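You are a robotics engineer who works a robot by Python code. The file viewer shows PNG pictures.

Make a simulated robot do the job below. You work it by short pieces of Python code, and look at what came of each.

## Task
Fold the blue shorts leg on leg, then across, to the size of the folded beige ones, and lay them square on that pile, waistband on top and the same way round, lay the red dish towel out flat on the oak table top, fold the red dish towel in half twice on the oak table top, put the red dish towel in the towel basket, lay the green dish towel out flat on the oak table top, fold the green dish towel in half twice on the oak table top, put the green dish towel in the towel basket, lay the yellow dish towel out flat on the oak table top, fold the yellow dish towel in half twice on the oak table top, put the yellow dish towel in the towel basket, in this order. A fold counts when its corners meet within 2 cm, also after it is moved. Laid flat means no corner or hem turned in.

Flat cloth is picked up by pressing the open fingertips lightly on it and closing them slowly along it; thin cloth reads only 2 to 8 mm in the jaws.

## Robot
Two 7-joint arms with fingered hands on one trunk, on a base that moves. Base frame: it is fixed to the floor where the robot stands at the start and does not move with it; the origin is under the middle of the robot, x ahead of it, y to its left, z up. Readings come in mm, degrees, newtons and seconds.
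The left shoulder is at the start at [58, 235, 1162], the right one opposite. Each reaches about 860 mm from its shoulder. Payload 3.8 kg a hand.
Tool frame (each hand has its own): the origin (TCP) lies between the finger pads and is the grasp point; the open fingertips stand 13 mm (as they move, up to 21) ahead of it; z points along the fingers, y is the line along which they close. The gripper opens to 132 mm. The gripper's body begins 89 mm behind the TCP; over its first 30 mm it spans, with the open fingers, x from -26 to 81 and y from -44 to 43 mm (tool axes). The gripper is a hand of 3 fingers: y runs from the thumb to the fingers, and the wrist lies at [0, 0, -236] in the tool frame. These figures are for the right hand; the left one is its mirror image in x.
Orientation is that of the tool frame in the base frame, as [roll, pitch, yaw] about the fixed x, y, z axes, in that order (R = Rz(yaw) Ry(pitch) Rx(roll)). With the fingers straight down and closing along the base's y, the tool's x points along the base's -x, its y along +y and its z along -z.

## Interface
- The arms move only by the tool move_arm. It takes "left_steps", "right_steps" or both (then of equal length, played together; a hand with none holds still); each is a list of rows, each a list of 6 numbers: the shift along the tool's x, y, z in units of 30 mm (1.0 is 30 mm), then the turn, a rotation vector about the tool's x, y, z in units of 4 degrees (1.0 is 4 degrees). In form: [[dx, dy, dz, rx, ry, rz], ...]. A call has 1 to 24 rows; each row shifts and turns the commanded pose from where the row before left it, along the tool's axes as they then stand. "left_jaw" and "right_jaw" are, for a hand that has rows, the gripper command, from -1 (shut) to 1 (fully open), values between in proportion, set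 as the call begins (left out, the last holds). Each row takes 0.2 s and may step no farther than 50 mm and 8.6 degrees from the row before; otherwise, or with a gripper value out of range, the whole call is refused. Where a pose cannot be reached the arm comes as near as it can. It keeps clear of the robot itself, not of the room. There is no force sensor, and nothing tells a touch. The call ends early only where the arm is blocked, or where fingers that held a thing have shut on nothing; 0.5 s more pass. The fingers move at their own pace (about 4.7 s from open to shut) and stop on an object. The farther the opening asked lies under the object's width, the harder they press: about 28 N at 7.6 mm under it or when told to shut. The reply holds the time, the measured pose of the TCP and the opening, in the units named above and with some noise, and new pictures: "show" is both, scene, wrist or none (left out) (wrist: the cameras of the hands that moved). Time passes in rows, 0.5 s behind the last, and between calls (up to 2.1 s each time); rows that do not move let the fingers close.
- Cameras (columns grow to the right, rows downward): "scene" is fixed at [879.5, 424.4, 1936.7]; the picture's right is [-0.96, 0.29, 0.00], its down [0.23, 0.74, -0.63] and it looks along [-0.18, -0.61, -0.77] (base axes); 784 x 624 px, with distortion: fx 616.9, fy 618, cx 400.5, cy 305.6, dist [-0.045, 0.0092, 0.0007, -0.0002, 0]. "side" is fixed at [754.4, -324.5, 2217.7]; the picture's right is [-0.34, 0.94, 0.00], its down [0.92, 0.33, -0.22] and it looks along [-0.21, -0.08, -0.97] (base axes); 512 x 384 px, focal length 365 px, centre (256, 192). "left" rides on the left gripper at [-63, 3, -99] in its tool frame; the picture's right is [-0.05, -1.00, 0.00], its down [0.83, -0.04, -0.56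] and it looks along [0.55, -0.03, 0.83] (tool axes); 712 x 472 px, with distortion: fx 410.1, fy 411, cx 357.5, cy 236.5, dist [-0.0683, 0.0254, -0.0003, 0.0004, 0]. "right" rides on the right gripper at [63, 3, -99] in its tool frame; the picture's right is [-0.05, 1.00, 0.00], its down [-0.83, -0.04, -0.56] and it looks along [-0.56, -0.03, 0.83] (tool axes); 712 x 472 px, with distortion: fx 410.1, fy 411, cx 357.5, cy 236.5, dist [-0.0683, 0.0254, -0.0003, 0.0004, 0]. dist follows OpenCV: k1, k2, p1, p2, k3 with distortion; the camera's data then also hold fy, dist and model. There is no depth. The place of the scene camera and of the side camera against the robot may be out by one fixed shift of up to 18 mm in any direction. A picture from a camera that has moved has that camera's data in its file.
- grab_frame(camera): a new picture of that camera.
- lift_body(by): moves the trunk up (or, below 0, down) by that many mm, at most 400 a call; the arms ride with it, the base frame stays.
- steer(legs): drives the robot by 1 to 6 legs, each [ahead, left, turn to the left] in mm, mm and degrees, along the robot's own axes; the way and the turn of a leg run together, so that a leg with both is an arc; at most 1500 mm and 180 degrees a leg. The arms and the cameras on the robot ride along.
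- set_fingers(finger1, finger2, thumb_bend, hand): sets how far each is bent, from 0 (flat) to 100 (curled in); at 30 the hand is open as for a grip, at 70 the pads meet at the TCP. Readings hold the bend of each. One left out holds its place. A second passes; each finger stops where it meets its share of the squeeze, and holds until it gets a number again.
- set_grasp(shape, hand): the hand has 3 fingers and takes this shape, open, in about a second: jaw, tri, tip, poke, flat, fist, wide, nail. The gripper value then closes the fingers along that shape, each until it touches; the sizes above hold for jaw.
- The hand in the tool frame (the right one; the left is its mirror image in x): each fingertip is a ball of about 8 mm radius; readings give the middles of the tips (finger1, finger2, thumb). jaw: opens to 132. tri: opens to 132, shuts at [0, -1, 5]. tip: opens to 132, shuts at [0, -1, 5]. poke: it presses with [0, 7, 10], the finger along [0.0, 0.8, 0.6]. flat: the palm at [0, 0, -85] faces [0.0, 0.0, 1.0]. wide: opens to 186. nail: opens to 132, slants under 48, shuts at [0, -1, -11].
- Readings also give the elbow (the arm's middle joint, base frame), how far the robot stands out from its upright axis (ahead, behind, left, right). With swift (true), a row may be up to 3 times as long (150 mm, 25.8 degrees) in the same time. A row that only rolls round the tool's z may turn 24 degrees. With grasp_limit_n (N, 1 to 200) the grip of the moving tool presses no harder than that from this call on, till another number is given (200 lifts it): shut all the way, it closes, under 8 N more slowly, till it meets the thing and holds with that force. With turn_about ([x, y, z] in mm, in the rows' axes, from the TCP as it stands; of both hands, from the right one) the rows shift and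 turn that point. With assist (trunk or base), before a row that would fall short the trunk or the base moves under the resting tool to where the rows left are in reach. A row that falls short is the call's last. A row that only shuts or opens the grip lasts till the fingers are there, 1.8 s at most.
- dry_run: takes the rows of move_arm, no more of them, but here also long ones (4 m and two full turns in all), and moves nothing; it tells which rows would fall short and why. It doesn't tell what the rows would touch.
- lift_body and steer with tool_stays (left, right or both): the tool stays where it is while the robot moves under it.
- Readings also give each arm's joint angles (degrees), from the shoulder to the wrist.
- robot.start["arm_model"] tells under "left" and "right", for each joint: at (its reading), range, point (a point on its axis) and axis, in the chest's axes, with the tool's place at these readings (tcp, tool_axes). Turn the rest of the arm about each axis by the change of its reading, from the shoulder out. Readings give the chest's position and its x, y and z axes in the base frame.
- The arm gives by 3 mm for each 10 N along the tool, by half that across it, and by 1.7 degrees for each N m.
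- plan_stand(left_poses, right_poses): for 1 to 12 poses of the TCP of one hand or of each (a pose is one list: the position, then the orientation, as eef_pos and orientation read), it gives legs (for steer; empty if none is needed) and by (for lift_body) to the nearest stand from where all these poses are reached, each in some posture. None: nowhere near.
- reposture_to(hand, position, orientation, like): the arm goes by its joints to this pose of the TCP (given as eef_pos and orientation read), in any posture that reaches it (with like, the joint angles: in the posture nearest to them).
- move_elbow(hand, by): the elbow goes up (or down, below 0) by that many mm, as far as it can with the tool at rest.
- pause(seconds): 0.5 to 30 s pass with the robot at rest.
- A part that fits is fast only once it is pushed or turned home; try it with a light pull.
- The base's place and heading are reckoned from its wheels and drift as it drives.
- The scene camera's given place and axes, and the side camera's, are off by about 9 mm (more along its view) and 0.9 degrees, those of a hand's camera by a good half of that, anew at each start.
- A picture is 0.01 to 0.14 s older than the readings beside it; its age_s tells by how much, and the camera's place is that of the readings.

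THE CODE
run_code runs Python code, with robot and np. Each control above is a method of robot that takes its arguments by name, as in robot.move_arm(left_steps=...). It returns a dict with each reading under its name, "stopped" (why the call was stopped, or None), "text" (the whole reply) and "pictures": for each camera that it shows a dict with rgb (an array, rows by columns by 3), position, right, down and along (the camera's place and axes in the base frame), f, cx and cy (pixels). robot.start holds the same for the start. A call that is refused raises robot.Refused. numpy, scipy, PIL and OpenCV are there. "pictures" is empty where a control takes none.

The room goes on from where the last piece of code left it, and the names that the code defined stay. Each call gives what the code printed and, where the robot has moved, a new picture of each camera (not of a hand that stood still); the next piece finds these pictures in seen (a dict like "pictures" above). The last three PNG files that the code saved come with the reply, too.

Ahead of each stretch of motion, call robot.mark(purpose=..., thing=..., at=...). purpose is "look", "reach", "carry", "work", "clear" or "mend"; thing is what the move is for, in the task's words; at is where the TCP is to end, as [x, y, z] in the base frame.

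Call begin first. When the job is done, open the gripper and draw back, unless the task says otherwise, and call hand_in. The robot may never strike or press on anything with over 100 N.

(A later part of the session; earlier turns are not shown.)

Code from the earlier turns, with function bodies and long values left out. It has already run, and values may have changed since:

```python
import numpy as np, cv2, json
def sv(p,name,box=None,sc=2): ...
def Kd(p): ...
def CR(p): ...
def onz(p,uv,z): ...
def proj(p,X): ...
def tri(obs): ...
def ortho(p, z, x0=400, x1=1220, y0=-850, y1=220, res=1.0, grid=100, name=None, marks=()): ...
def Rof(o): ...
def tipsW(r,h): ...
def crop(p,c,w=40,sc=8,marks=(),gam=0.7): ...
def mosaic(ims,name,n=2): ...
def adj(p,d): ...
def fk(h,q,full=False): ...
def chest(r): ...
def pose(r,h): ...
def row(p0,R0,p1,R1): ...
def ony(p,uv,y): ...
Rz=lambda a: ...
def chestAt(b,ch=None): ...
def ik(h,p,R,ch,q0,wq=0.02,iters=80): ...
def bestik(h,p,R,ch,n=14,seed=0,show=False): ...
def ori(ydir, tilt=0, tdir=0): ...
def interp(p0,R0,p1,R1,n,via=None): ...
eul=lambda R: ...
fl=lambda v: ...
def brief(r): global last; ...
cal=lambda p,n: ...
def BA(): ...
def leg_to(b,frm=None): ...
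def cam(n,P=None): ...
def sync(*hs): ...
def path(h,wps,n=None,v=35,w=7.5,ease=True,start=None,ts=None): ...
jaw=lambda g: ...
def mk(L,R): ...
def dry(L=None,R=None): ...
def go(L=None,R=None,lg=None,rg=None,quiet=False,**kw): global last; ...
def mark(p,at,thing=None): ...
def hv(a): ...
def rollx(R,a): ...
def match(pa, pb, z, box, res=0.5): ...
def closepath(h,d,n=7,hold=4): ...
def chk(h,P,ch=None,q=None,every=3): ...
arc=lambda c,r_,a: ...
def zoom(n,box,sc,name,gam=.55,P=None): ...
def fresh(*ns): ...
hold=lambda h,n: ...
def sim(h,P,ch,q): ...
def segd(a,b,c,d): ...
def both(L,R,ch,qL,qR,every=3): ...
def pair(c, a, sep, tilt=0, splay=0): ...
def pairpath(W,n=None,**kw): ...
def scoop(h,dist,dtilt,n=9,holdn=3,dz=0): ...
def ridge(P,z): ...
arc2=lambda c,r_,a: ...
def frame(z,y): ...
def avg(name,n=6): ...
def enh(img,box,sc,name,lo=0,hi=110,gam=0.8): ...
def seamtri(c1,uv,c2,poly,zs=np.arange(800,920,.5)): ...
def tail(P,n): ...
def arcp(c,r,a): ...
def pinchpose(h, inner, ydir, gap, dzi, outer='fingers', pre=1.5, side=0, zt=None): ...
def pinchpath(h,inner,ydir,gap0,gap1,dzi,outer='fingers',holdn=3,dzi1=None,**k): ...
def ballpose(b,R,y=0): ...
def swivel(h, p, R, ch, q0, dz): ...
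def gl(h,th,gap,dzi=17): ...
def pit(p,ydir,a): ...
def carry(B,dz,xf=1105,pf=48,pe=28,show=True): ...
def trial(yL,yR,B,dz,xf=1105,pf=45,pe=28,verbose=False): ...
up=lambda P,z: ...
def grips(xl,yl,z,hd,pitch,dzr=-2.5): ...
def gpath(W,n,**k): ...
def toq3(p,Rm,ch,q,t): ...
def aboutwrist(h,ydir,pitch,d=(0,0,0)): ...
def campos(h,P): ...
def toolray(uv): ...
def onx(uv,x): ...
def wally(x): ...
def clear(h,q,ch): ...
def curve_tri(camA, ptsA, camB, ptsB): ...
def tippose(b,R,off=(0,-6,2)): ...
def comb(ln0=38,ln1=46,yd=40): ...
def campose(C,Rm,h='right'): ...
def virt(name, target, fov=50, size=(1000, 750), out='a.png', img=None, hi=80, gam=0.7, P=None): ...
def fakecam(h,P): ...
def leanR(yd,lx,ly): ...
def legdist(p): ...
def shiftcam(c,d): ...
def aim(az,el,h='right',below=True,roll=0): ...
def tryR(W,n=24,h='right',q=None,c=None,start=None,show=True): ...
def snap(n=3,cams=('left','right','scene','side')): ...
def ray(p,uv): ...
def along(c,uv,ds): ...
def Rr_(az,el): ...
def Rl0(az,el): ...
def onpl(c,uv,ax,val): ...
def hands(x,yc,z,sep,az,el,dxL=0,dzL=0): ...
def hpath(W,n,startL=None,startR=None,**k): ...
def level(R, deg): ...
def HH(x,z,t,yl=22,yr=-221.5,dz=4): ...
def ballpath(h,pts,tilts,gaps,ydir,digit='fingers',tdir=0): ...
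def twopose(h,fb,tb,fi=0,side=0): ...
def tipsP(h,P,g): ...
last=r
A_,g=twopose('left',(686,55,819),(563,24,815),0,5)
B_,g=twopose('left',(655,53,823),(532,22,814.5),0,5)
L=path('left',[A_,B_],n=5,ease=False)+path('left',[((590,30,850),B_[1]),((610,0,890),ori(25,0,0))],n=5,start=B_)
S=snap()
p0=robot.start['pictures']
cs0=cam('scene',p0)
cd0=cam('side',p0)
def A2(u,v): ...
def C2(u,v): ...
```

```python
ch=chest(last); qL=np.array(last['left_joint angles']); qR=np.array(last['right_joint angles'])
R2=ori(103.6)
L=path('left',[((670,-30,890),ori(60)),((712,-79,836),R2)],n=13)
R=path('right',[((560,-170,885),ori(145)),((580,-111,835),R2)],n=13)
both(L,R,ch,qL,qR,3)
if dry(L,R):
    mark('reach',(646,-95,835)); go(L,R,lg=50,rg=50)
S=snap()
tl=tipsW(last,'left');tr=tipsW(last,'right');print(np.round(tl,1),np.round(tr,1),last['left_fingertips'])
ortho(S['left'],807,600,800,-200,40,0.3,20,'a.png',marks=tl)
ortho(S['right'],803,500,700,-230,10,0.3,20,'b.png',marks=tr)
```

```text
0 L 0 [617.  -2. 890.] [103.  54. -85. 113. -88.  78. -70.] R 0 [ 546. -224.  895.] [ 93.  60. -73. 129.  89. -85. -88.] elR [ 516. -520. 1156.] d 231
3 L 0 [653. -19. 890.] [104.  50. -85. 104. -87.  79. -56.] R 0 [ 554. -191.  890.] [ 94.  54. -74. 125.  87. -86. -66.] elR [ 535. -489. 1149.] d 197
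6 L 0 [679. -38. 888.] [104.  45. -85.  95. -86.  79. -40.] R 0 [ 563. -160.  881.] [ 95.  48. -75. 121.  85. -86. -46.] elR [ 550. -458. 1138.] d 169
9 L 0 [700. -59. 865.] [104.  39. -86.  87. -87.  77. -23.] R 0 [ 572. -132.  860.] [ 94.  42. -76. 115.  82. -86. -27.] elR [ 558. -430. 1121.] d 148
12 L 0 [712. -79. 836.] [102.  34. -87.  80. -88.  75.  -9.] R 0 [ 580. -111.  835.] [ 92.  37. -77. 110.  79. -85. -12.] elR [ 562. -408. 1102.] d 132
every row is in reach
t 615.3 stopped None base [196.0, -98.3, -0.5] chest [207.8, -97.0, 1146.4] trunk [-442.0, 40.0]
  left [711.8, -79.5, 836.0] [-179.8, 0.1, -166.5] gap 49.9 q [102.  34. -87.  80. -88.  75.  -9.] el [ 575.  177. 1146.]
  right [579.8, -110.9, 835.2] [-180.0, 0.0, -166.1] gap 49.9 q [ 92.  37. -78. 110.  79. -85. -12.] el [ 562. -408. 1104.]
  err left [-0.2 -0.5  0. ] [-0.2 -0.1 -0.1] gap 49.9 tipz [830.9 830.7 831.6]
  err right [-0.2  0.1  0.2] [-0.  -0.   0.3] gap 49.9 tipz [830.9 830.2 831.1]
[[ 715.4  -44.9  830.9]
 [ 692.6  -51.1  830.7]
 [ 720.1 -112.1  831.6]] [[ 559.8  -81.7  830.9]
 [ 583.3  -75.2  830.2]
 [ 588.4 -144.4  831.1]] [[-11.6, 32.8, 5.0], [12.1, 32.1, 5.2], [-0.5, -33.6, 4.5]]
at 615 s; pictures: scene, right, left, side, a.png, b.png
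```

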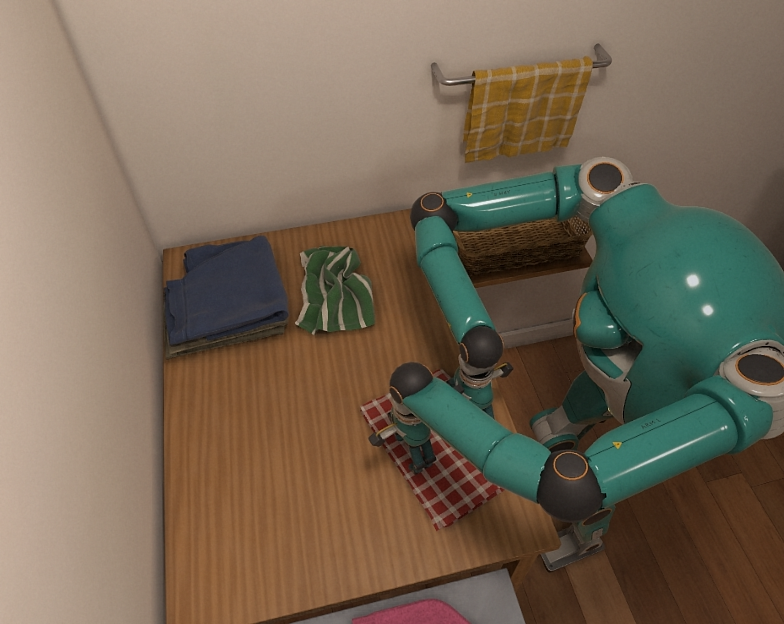

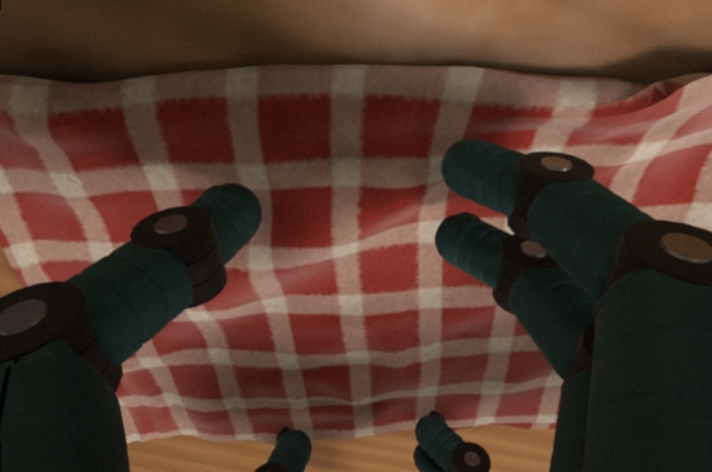

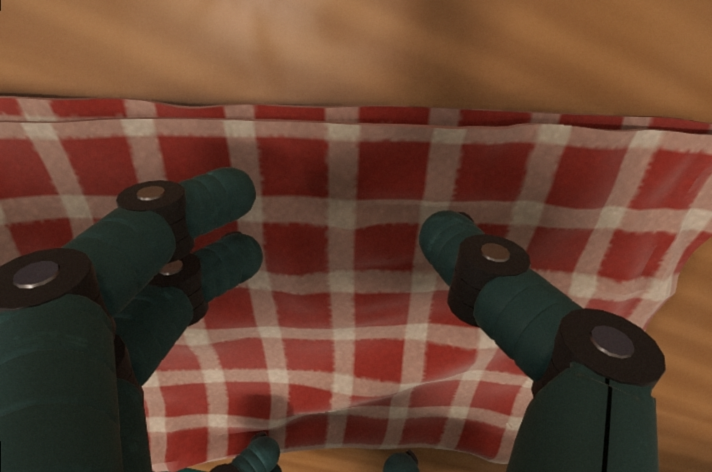

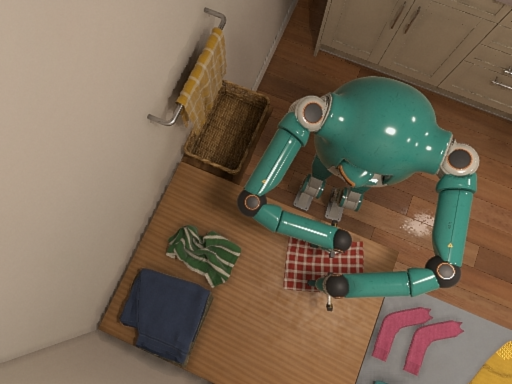

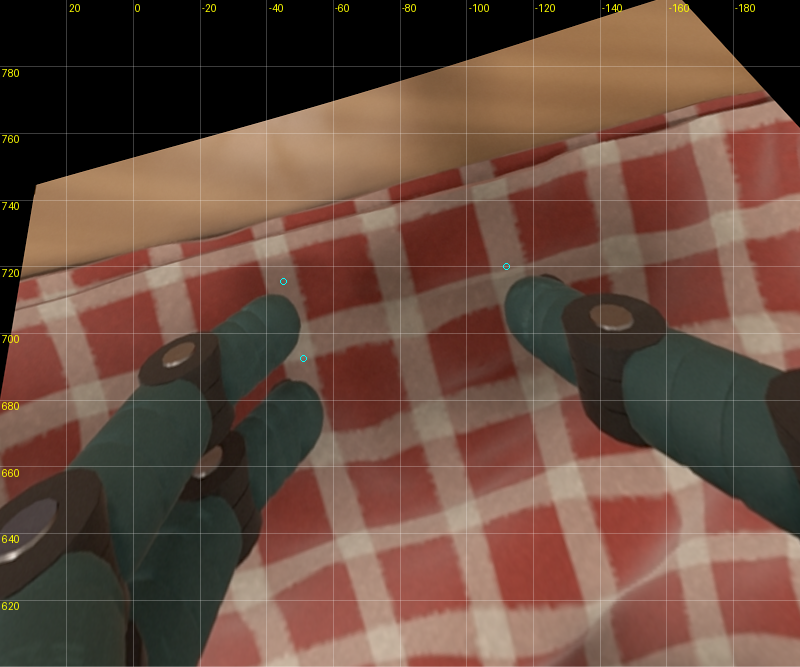

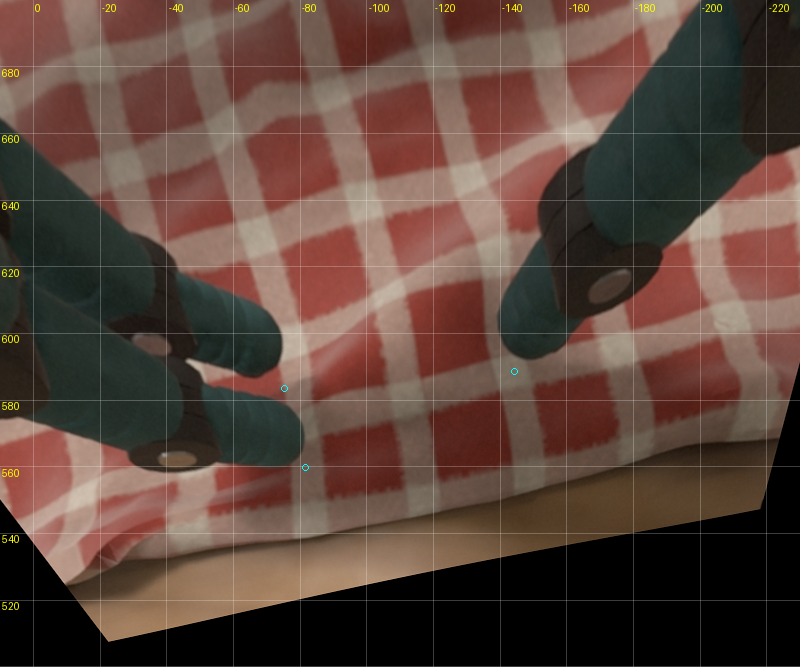

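```python
PL=(np.array([712,-80.3,814.3]),R2);PR=(np.array([576.5,-114.5,810.3]),R2)
mark('work',(644,-97,812))
go(path('left',[PL],n=3,ease=False),path('right',[PR],n=3,ease=False),quiet=True)
S0=snap()
go([PL]*10,[PR]*10,lg=0,rg=0)
print(last['left_fingertips'],last['right_fingertips'])
S=snap()
ortho(S['scene'],803,480,850,-290,110,0.5,50,'a.png')
ortho(S['side'],803,480,850,-290,110,0.5,50,'b.png')
```

```text
err left [0.  0.2 2.5] [-0.1 -0.2 -0. ] gap 50.3 tipz [811.8 812.  812.4]
  err right [0.  0.3 1.7] [ 0.2 -0.   0.3] gap 49.9 tipz [807.8 806.8 807.8]
t 621.5 stopped None base [196.0, -98.3, -0.5] chest [207.1, -97.3, 1146.5] trunk [-442.0, 40.0]
  left [711.9, -81.6, 817.2] [-179.6, 0.1, -166.6] gap 0.0 q [100.  32. -88.  79. -89.  74.  -9.] el [ 575.  173. 1135.]
  right [577.3, -113.9, 812.3] [179.8, 0.2, -166.1] gap 2.0 q [ 90.  37. -79. 109.  76. -83. -12.] el [ 559. -410. 1090.]
  err left [-0.1 -1.3  2.9] [-0.4 -0.2 -0.2] gap 0.0 tipz [812.5 810.9 813.4]
  err right [0.8 0.6 2. ] [ 0.2 -0.1  0.3] gap 2.0 tipz [806.8 807.  809.9]
[[-12.6, 8.6, 4.7], [12.2, 8.3, 6.2], [-0.1, -2.9, 3.8]] [[12.5, 13.4, 5.5], [-11.5, 7.0, 5.4], [0.0, -6.5, 2.4]]
at 622 s; pictures: scene, right, left, side, a.png, b.png
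```

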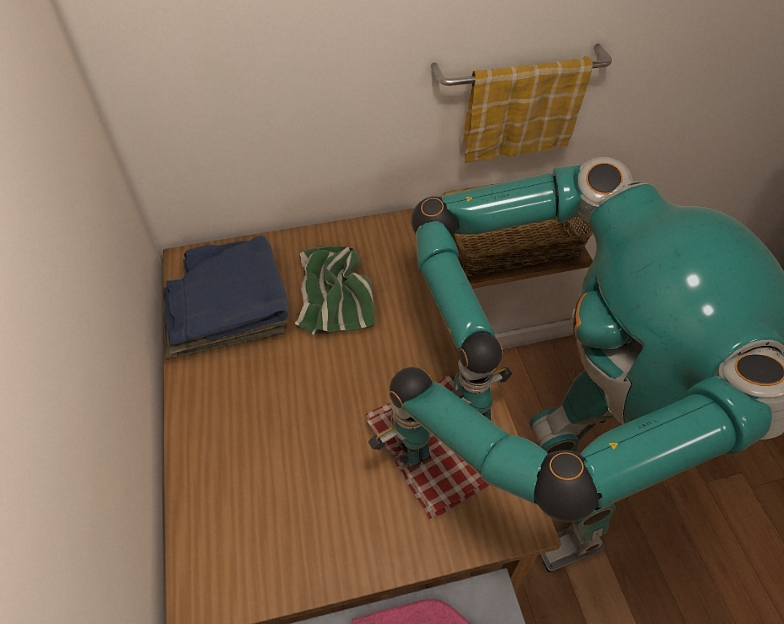

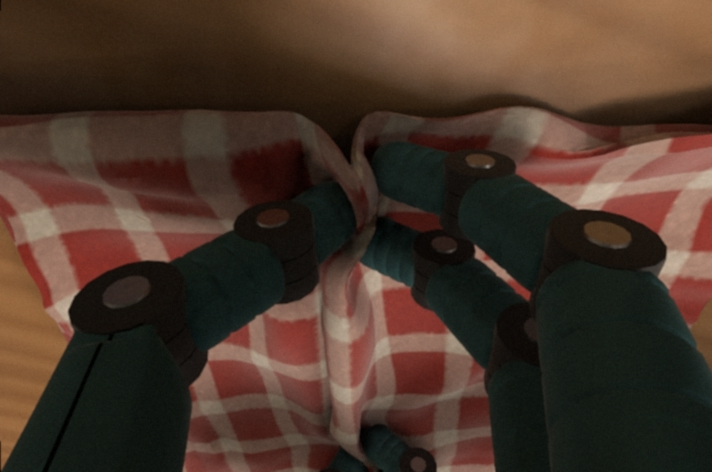

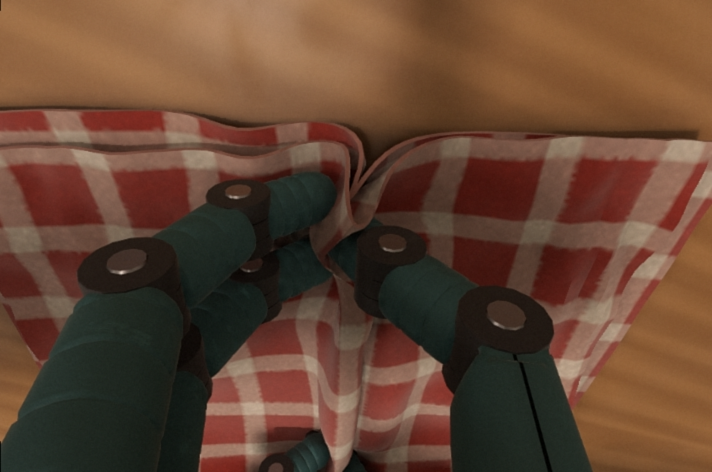

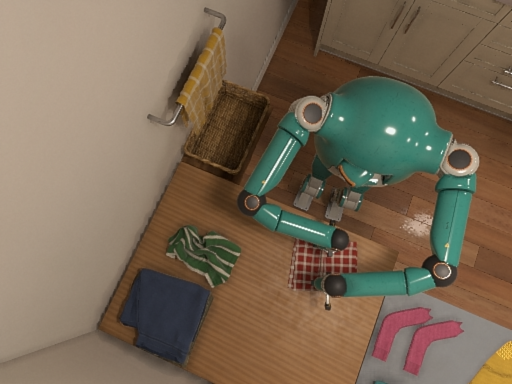

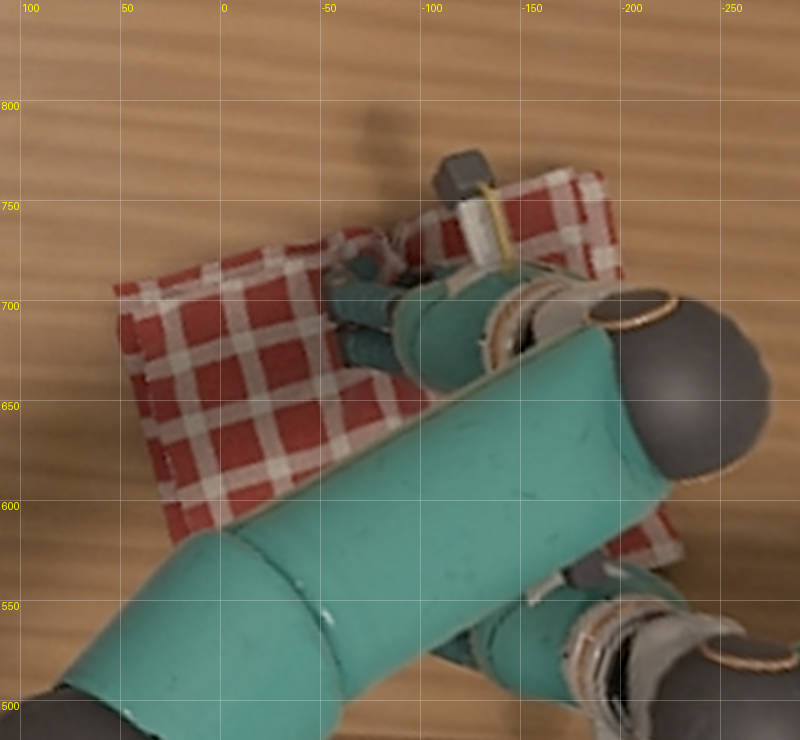

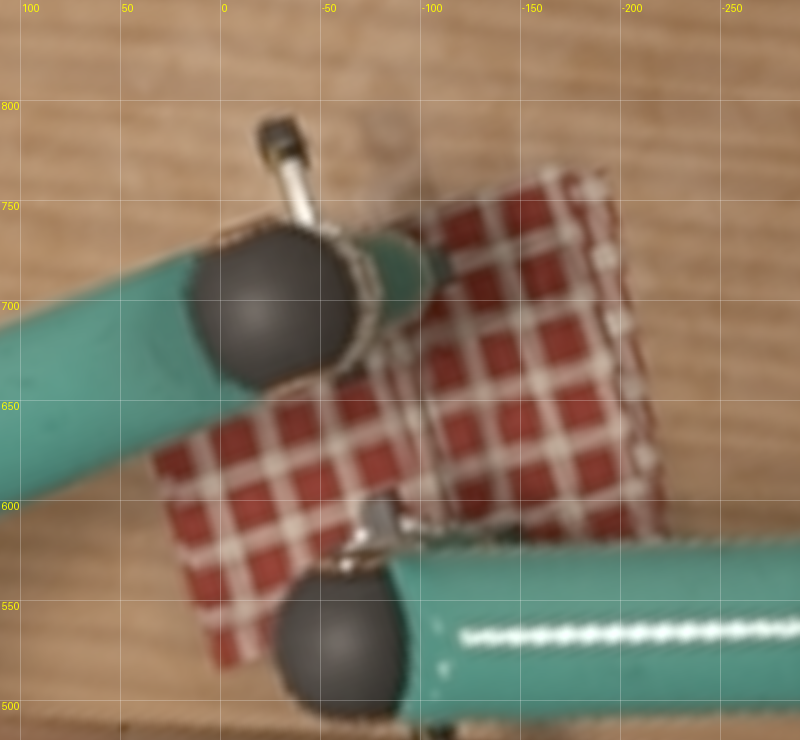

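```python
ch=chest(last); qL=np.array(last['left_joint angles']); qR=np.array(last['right_joint angles'])
vv=np.array([np.cos(np.radians(103.6)),np.sin(np.radians(103.6)),0]); uu=np.array([vv[1],-vv[0],0])
cL=np.array([712,-80.8,816.]);cR=np.array([576.8,-114.2,812.])
def H2(v,dz,t,du=0): 
    R=ori(103.6,t,103.6); d=v*vv+du*uu+np.array([0,0,dz]); return (cL+d,R),(cR+d,R)
W=[H2(3,55,0),H2(35,125,4,8),H2(125,158,10,30)]
L=path('left',[w[0] for w in W],n=12);R=path('right',[w[1] for w in W],n=12)
a,b=both(L,R,ch,qL,qR,4)
W2=[H2(105,122,12,30),H2(50,80,17,30),H2(-15,32,22,30),H2(-60,9,24,30)]
L2=path('left',[w[0] for w in W2],n=16,start=L[-1]);R2_=path('right',[w[1] for w in W2],n=16,start=R[-1])
both(L2,R2_,ch,a,b,4)
print(dry(L,R))
```

```text
0 L 0 [712. -80. 825.] [101.  33. -88.  79. -89.  75.  -9.] R 0 [ 576. -114.  821.] [ 91.  37. -79. 110.  78. -84. -11.] elR [ 559. -411. 1095.] d 136
4 L 0 [711. -66. 910.] [108.  37. -85.  82. -83.  83.  -9.] R 0 [ 576. -100.  906.] [ 98.  38. -71. 112.  88. -89. -10.] elR [ 566. -406. 1140.] d 135
8 L 0 [712. -10. 962.] [112.  44. -84.  85. -80.  91. -12.] R 0 [576. -43. 958.] [103.  33. -67. 105.  93. -89. -10.] elR [ 573. -368. 1161.] d 133
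11 L 0 [712.  48. 974.] [112.  51. -85.  88. -80.  94. -16.] R 0 [577.  14. 970.] [105.  25. -66.  97.  93. -88. -10.] elR [ 575. -322. 1164.] d 130
0 L 0 [713.  45. 966.] [112.  50. -85.  87. -80.  93. -16.] R 0 [577.  11. 962.] [104.  26. -66.  97.  92. -87. -10.] elR [ 575. -327. 1158.] d 130
4 L 0 [722.   6. 918.] [110.  39. -89.  79. -83.  93. -15.] R 0 [587. -27. 914.] [ 96.  33. -68. 104.  88. -81. -14.] elR [ 569. -381. 1121.] d 131
8 L 0 [734. -46. 880.] [109.  24. -91.  61. -84.  94. -17.] R 0 [599. -79. 876.] [ 87.  42. -67. 108.  87. -75. -22.] elR [ 549. -444. 1093.] d 129
12 L 0 [747. -97. 843.] [107.   3. -94.  30. -86.  96. -29.] R 0 [ 612. -130.  839.] [ 79.  50. -66. 108.  87. -69. -33.] elR [ 520. -495. 1073.] d 117
13 L 3 [ 750. -111.  835.] [106.  -7. -94.  11. -87.  96. -37.] R 0 [ 615. -144.  831.] [ 78.  52. -66. 108.  88. -68. -36.] elR [ 513. -505. 1070.] d 104
14 L 12 [ 754. -125.  828.] [106.  -8. -94.  11. -87.  95. -36.] R 0 [ 618. -158.  824.] [ 76.  54. -66. 107.  89. -67. -39.] elR [ 505. -516. 1068.] d 106
15 L 17 [ 755. -132.  825.] [106.  -8. -94.  11. -88.  94. -36.] R 0 [ 620. -165.  821.] [ 75.  55. -65. 107.  89. -67. -40.] elR [ 501. -521. 1068.] d 107
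every row is in reach
True
at 622 s; pictures: scene, side
```

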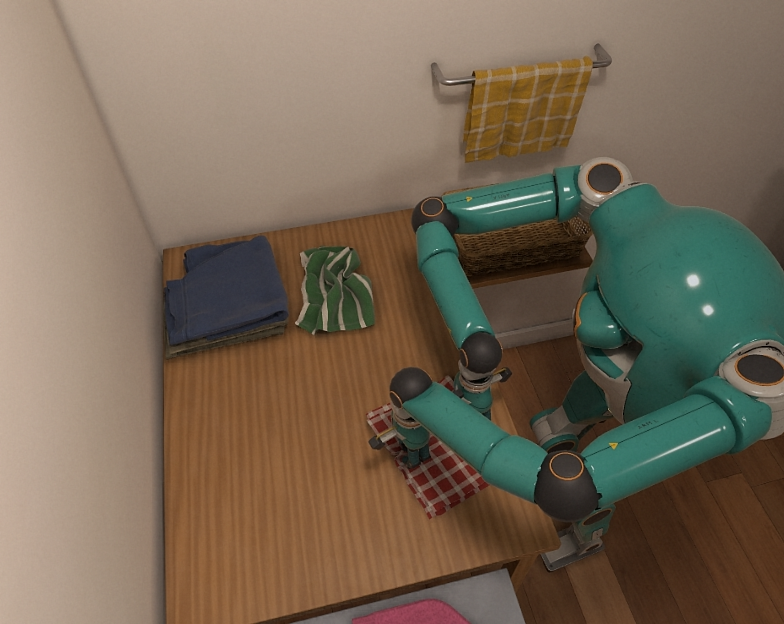

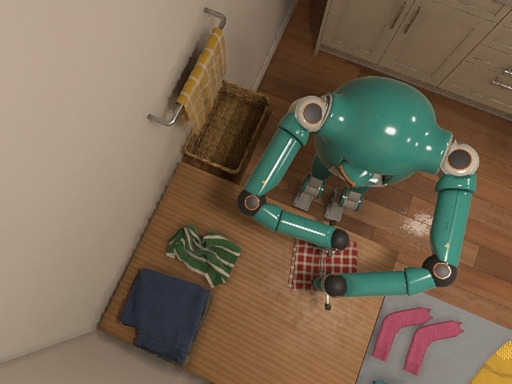

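```python
W=[H2(3,55,0),H2(38,125,4,2),H2(135,158,10,6)]
L=path('left',[w[0] for w in W],n=12);R=path('right',[w[1] for w in W],n=12)
a,b=both(L,R,ch,qL,qR,6)
W2=[H2(115,122,12,6),H2(60,80,15,6),H2(-5,32,19,6),H2(-50,8,20,6)]
L2=path('left',[w[0] for w in W2],n=16,start=L[-1]);R2_=path('right',[w[1] for w in W2],n=16,start=R[-1])
both(L2,R2_,ch,a,b,5)
if dry(L,R):
    mark('work',(W[-1][0][0]+W[-1][1][0])/2); go(L,R)
print(last['left_fingertips'],last['right_fingertips'])
S=snap()
enh(S['scene']['rgb'],(340,400,540,560),4.5,'a.png',hi=170)
```

```text
0 L 0 [712. -80. 825.] [101.  33. -88.  79. -89.  75.  -9.] R 0 [ 576. -114.  821.] [ 91.  37. -79. 110.  78. -84. -11.] elR [ 559. -411. 1095.] d 136
6 L 0 [704. -40. 944.] [111.  42. -84.  86. -81.  87.  -9.] R 0 [569. -74. 940.] [101.  36. -68. 110.  91. -90.  -9.] elR [ 570. -389. 1154.] d 135
11 L 0 [686.  52. 974.] [112.  54. -85.  95. -79.  93. -12.] R 0 [551.  18. 970.] [106.  24. -66. 101.  93. -87.  -5.] elR [ 574. -318. 1164.] d 134
0 L 0 [687.  49. 966.] [112.  53. -85.  95. -80.  93. -12.] R 0 [552.  15. 962.] [105.  25. -66. 102.  92. -87.  -5.] elR [ 575. -323. 1158.] d 134
5 L 0 [699.  -3. 908.] [109.  40. -89.  84. -83.  92. -10.] R 0 [564. -37. 904.] [ 95.  34. -69. 109.  86. -80. -10.] elR [ 567. -391. 1116.] d 135
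10 L 0 [715. -67. 860.] [107.  22. -91.  64. -85.  92. -13.] R 0 [ 580. -100.  856.] [ 85.  46. -69. 113.  84. -73. -20.] elR [ 539. -464. 1086.] d 133
15 L 0 [ 730. -128.  824.] [106.   1. -93.  31. -86.  94. -25.] R 0 [ 594. -161.  820.] [ 77.  54. -69. 113.  85. -68. -32.] elR [ 506. -517. 1075.] d 122
every row is in reach
t 624.4 stopped None base [196.0, -98.3, -0.5] chest [208.5, -97.2, 1145.3] trunk [-442.0, 40.0]
  left [685.5, 51.5, 973.7] [170.3, 0.0, -166.3] gap 0.0 q [113.  54. -85.  96. -79.  93. -12.] el [ 541.  268. 1233.]
  right [551.3, 17.8, 970.5] [170.0, -0.1, -166.3] gap 1.6 q [106.  24. -66. 101.  93. -88.  -5.] el [ 576. -318. 1163.]
  err left [-0.6 -0.3 -0.3] [-0.3 -0.1  0.1] gap 0.0 tipz [970.5 969.8 969.5]
  err right [ 0.4 -0.6  0.5] [-0.   0.1  0.1] gap 1.6 tipz [968.7 966.3 966.4]
[[-12.6, 8.6, 4.7], [12.3, 8.0, 5.3], [-0.1, -2.9, 3.8]] [[12.3, 12.6, 4.1], [-11.8, 7.9, 5.6], [-0.1, -4.8, 3.3]]
at 626 s; pictures: scene, right, left, side, a.png
```

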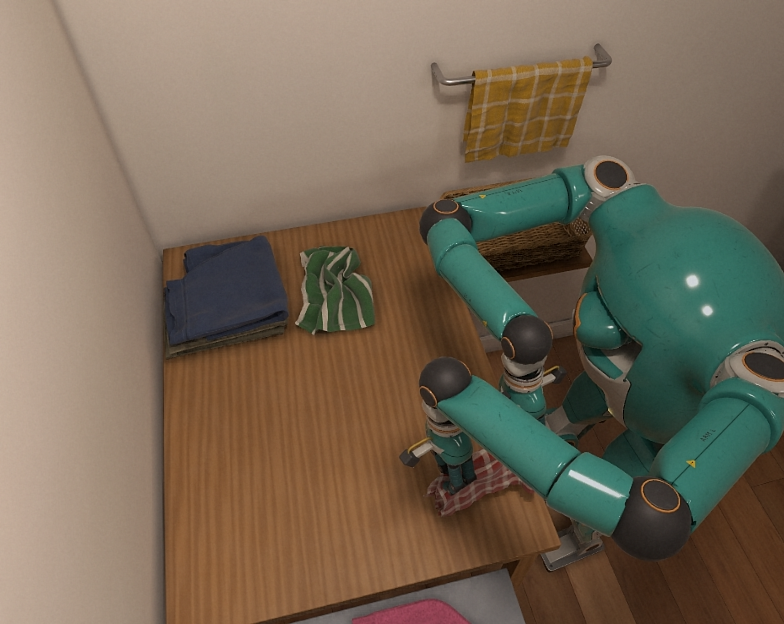

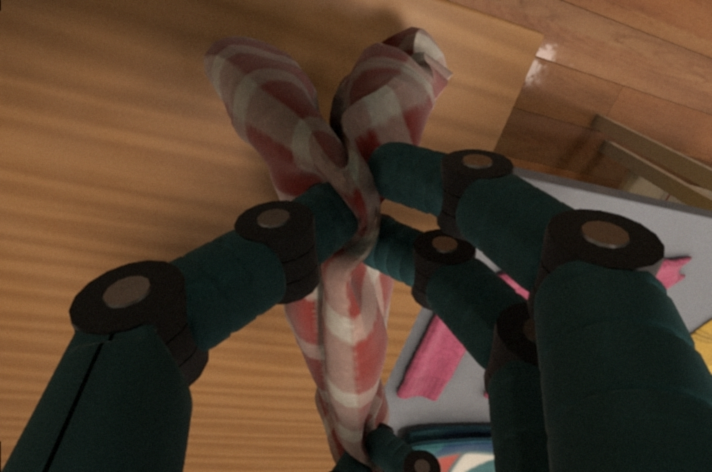

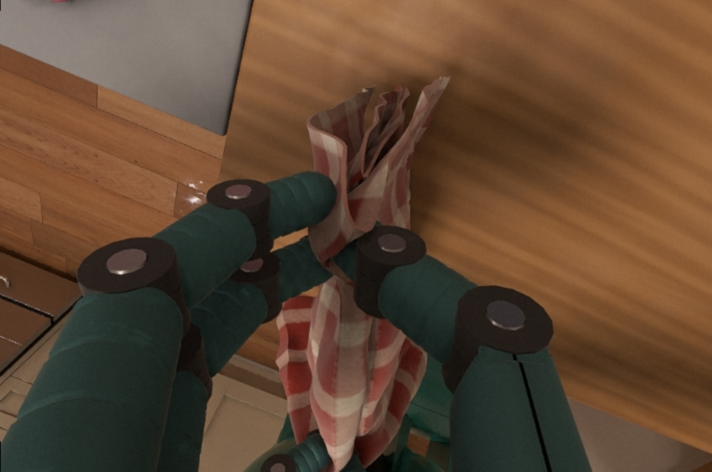

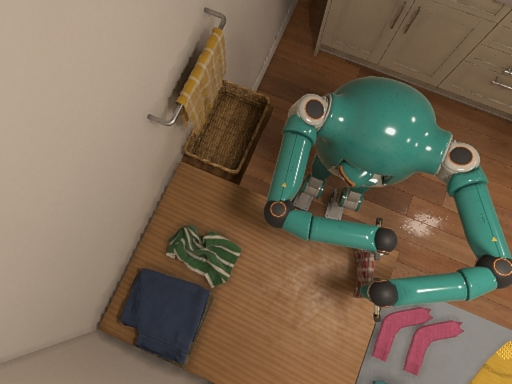

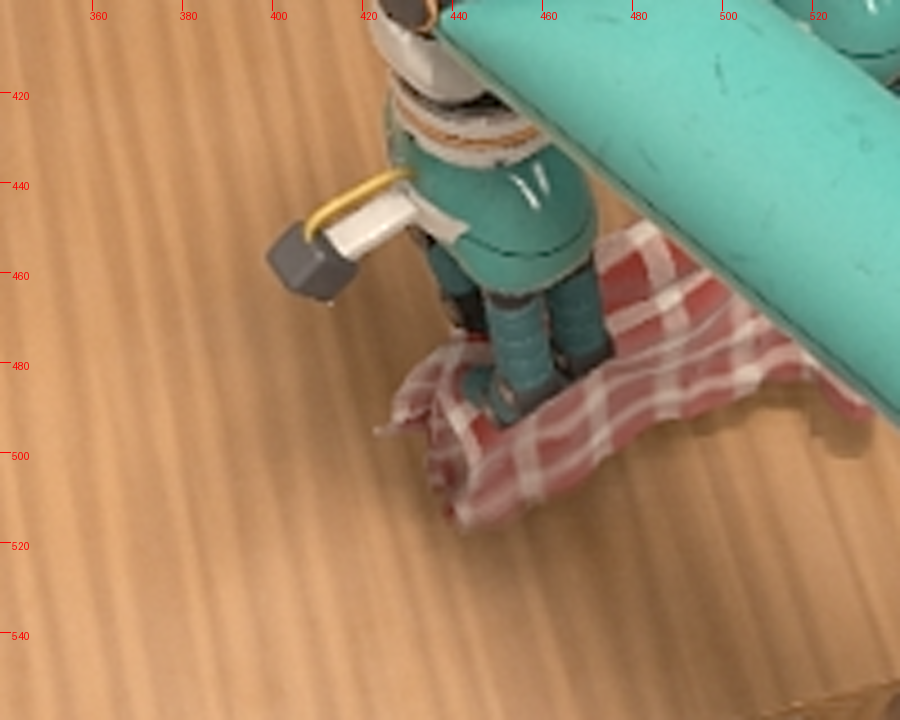

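```python
ch=chest(last); qL=np.array(last['left_joint angles']); qR=np.array(last['right_joint angles'])
W2=[H2(126,122,12,6),H2(78,98,15,6),H2(15,57,18,5),H2(-28,22,20,4),H2(-58,9,20,3)]
L2=path('left',[w[0] for w in W2],n=17);R2_=path('right',[w[1] for w in W2],n=17)
both(L2,R2_,ch,qL,qR,8)
s=sim('right',R2_,ch,qR);print(np.array([clear('right',a[1],ch) for a in s]).min(0))
if dry(L2,R2_):
    mark('work',(W2[-1][0][0]+W2[-1][1][0])/2); go(L2,R2_)
print(last['left_fingertips'],last['right_fingertips'])
S=snap()
ortho(S['scene'],805,500,800,-250,50,0.4,25,'a.png')
ortho(S['side'],805,500,800,-250,50,0.4,25,'b.png')
```

```text
0 L 0 [686.  51. 965.] [112.  54. -85.  96. -80.  93. -12.] R 0 [551.  18. 961.] [105.  25. -66. 102.  92. -87.  -5.] elR [ 576. -320. 1156.] d 134
8 L 0 [708. -40. 891.] [110.  30. -90.  74. -83.  93. -10.] R 0 [573. -74. 887.] [ 89.  42. -68. 113.  86. -77. -15.] elR [ 554. -437. 1101.] d 135
16 L 0 [ 729. -136.  825.] [106.  -1. -93.  28. -86.  94. -25.] R 0 [ 593. -170.  821.] [ 77.  56. -68. 114.  85. -68. -32.] elR [ 502. -525. 1075.] d 121
[176 206 494]
every row is in reach
t 630.5 stopped None base [196.0, -98.3, -0.5] chest [207.7, -96.9, 1146.4] trunk [-442.0, 40.0]
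  left [727.9, -136.9, 824.6] [160.1, -0.1, -166.2] gap 0.0 q [106.  -2. -92.  27. -86.  94. -26.] el [ 537.  -13. 1112.]
  right [593.4, -170.2, 821.1] [159.9, 0.0, -166.3] gap 1.6 q [ 77.  56. -68. 114.  85. -68. -33.] el [ 502. -525. 1077.]
  err left [-0.7 -0.4 -0.4] [-0.1  0.1  0.2] gap 0.0 tipz [823.1 822.4 820. ]
  err right [ 0.  -0.3  0.1] [0.1 0.  0.1] gap 1.6 tipz [821.6 818.6 816.4]
[[-12.6, 8.6, 4.7], [12.3, 8.0, 5.3], [-0.1, -2.9, 3.8]] [[12.3, 12.6, 4.1], [-11.8, 7.9, 5.6], [-0.1, -4.8, 3.3]]
at 630 s; pictures: scene, right, left, side, a.png, b.png
```

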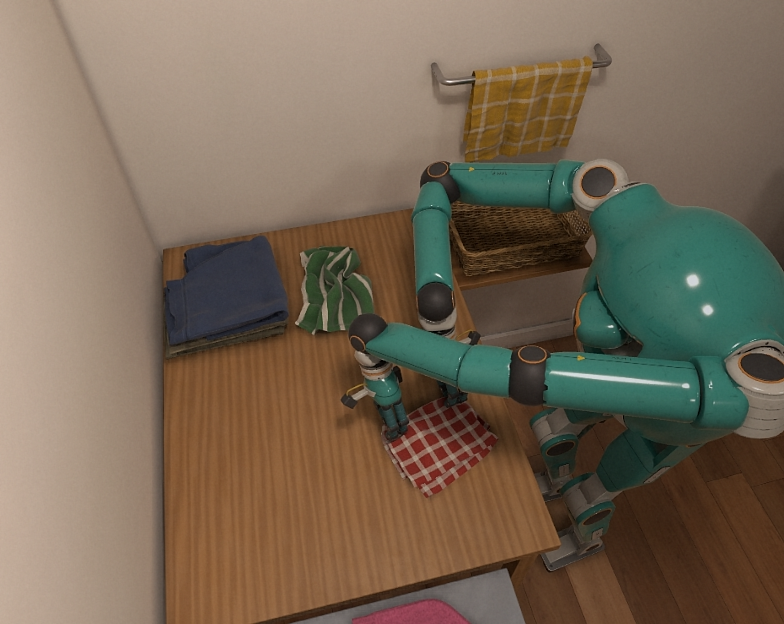

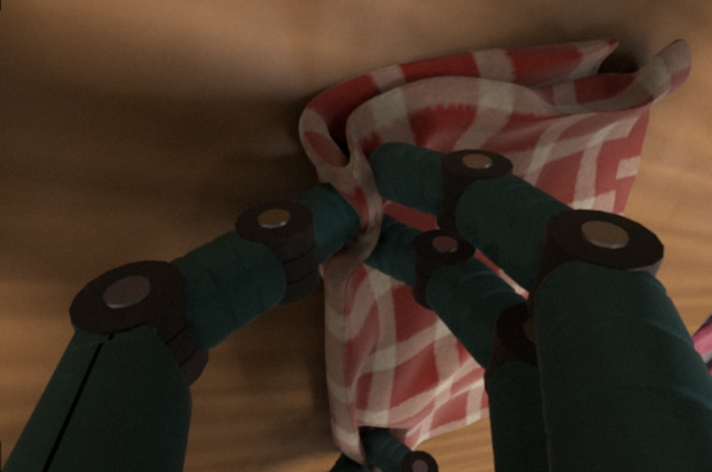

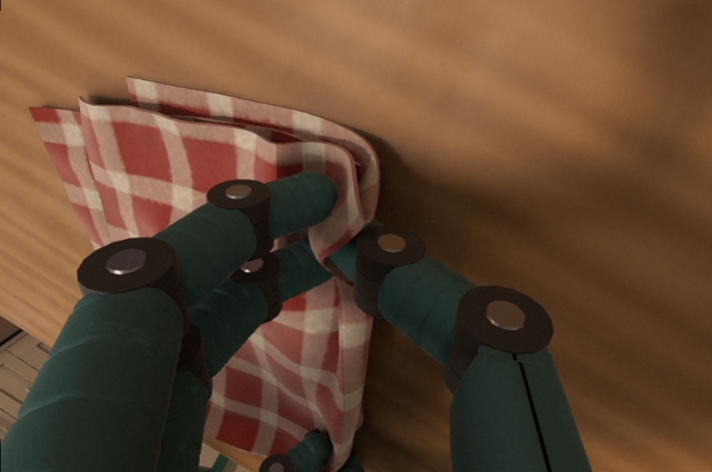

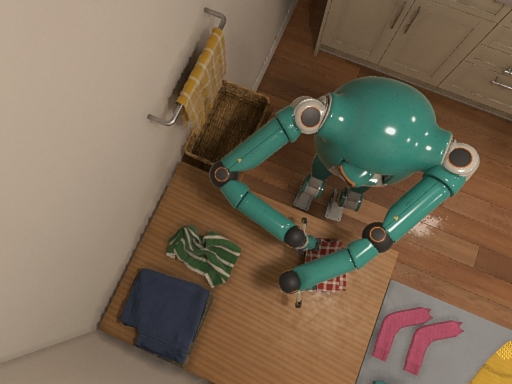

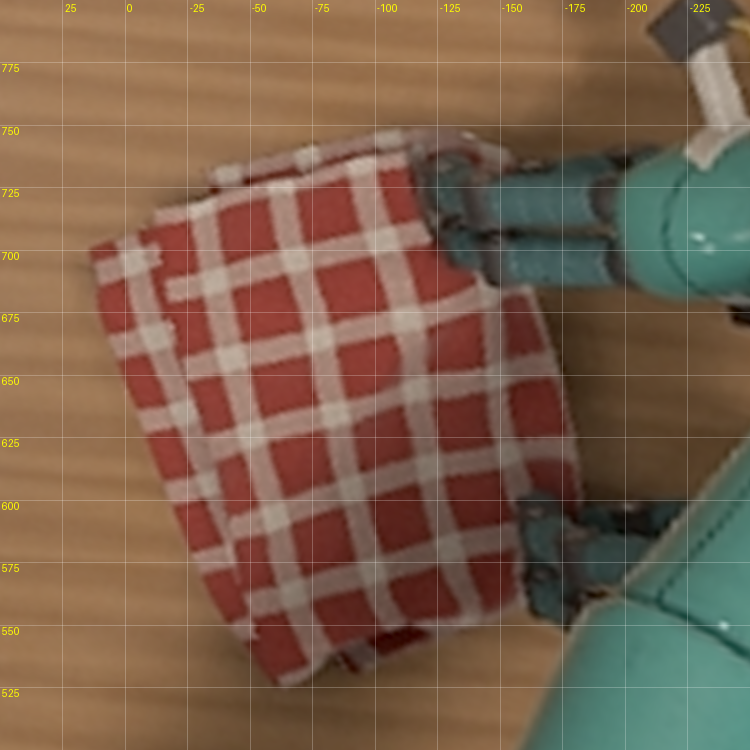

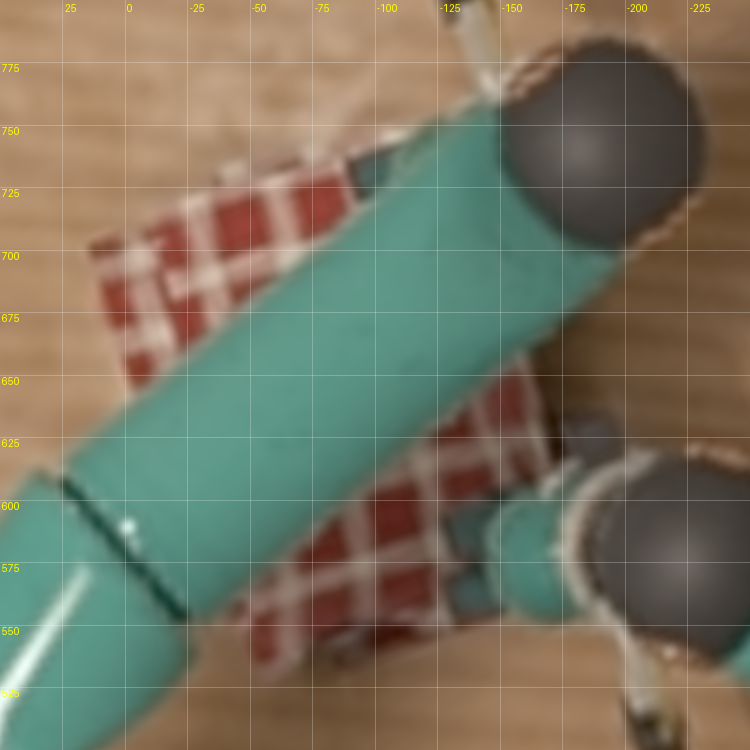

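```python
enh(S['left']['rgb'],(10,60,410,290),2.6,'a.png',hi=200)
enh(S['right']['rgb'],(280,20,712,290),2.4,'b.png',hi=150)
enh(S['scene']['rgb'],(370,385,510,505),7,'c.png',hi=190)
```

```text
at 630 s; pictures: a.png, b.png, c.png
```

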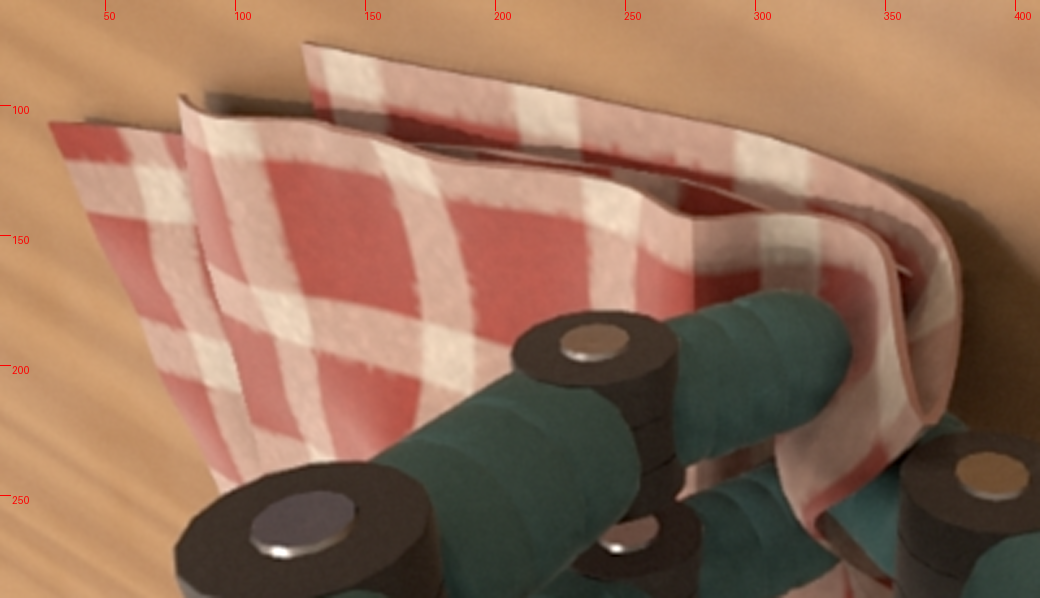

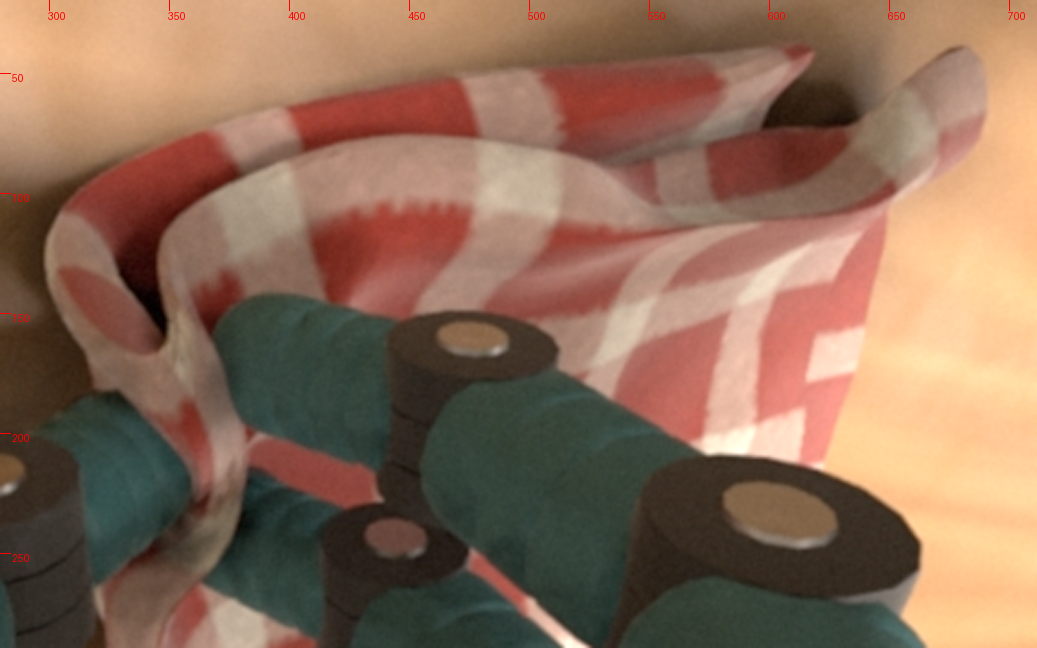

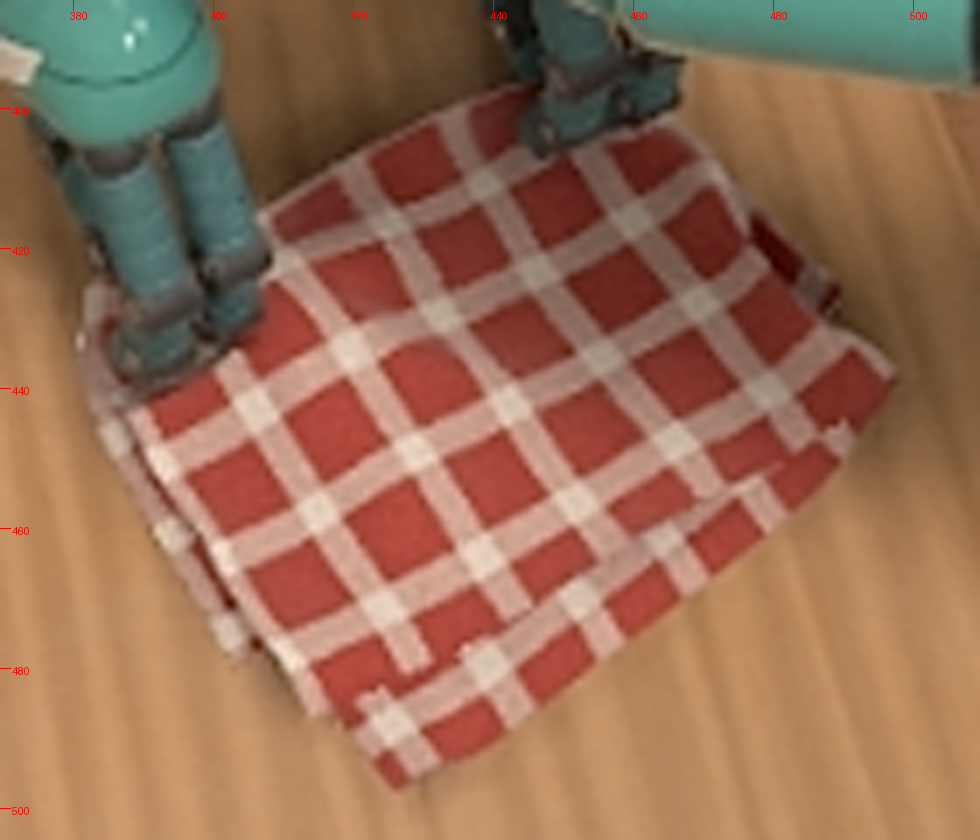

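```python
ch=chest(last); qL=np.array(last['left_joint angles']); qR=np.array(last['right_joint angles'])
tl=tipsW(last,'left');tr=tipsW(last,'right')
fl_=tl[:2].mean(0);fr_=tr[:2].mean(0);print(fl_,fr_)
tt=[14,8,2,-2,-3,-3,-3]; gg=[5,10,16,22,24,24,24]
dv=[2,3,3,0,-8,-17,-26]
zl=[823,823,822,821,820,819.5,819.5]; zr=[820,819.5,818.5,817.5,816.5,816,816]
L=ballpath('left',[np.r_[(fl_+d*vv)[:2],z] for d,z in zip(dv,zl)],tt,gg,103.6,'fingers',103.6)
R=ballpath('right',[np.r_[(fr_+d*vv)[:2],z] for d,z in zip(dv,zr)],tt,gg,103.6,'fingers',103.6)
for a,b,g in zip(L,R,gg): print(np.round(tipsP('left',a,g)[2],1),np.round(tipsP('right',b,g)[2],1))
if dry(L,R):
    mark('work',(L[-1][0]+R[-1][0])/2); go(L,R,lg=24,rg=24)
S=snap()
ortho(S['scene'],805,500,800,-250,50,0.4,25,'a.png')
```

```text
[ 725.8 -127.6  822.7] [ 590.5 -159.3  820.1]
[ 730.3 -146.3  818.3] [ 595.  -178.   815.3]
[ 731.3 -150.5  819.9] [ 596.  -182.2  816.4]
[ 732.8 -156.5  821.5] [ 597.5 -188.2  818. ]
[ 734.9 -165.3  823. ] [ 599.6 -196.9  819.5]
[ 737.2 -174.9  822.7] [ 601.9 -206.6  819.2]
[ 739.3 -183.7  822.2] [ 604.  -215.3  818.7]
[ 741.5 -192.4  822.2] [ 606.2 -224.1  818.7]
every row is in reach
t 632.4 stopped None base [196.0, -98.3, -0.5] chest [207.7, -97.1, 1146.4] trunk [-442.0, 40.0]
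  left [735.9, -172.6, 825.4] [-177.1, 0.0, -166.4] gap 24.2 q [103.  16. -85.  57. -87.  75. -14.] el [ 571.   82. 1124.]
  right [600.4, -204.7, 821.9] [-177.2, -0.2, -166.4] gap 25.4 q [ 87.  50. -76. 114.  77. -85. -20.] el [ 535. -482. 1102.]
  err left [-0.6 -0.5 -0.1] [0.1 0.  0. ] gap 24.2 tipz [819.3 819.1 822.2]
  err right [-0.8 -1.  -0.1] [ 0.1  0.2 -0. ] gap 25.4 tipz [815.5 815.9 818.3]
at 632 s; pictures: scene, right, left, side, a.png
```

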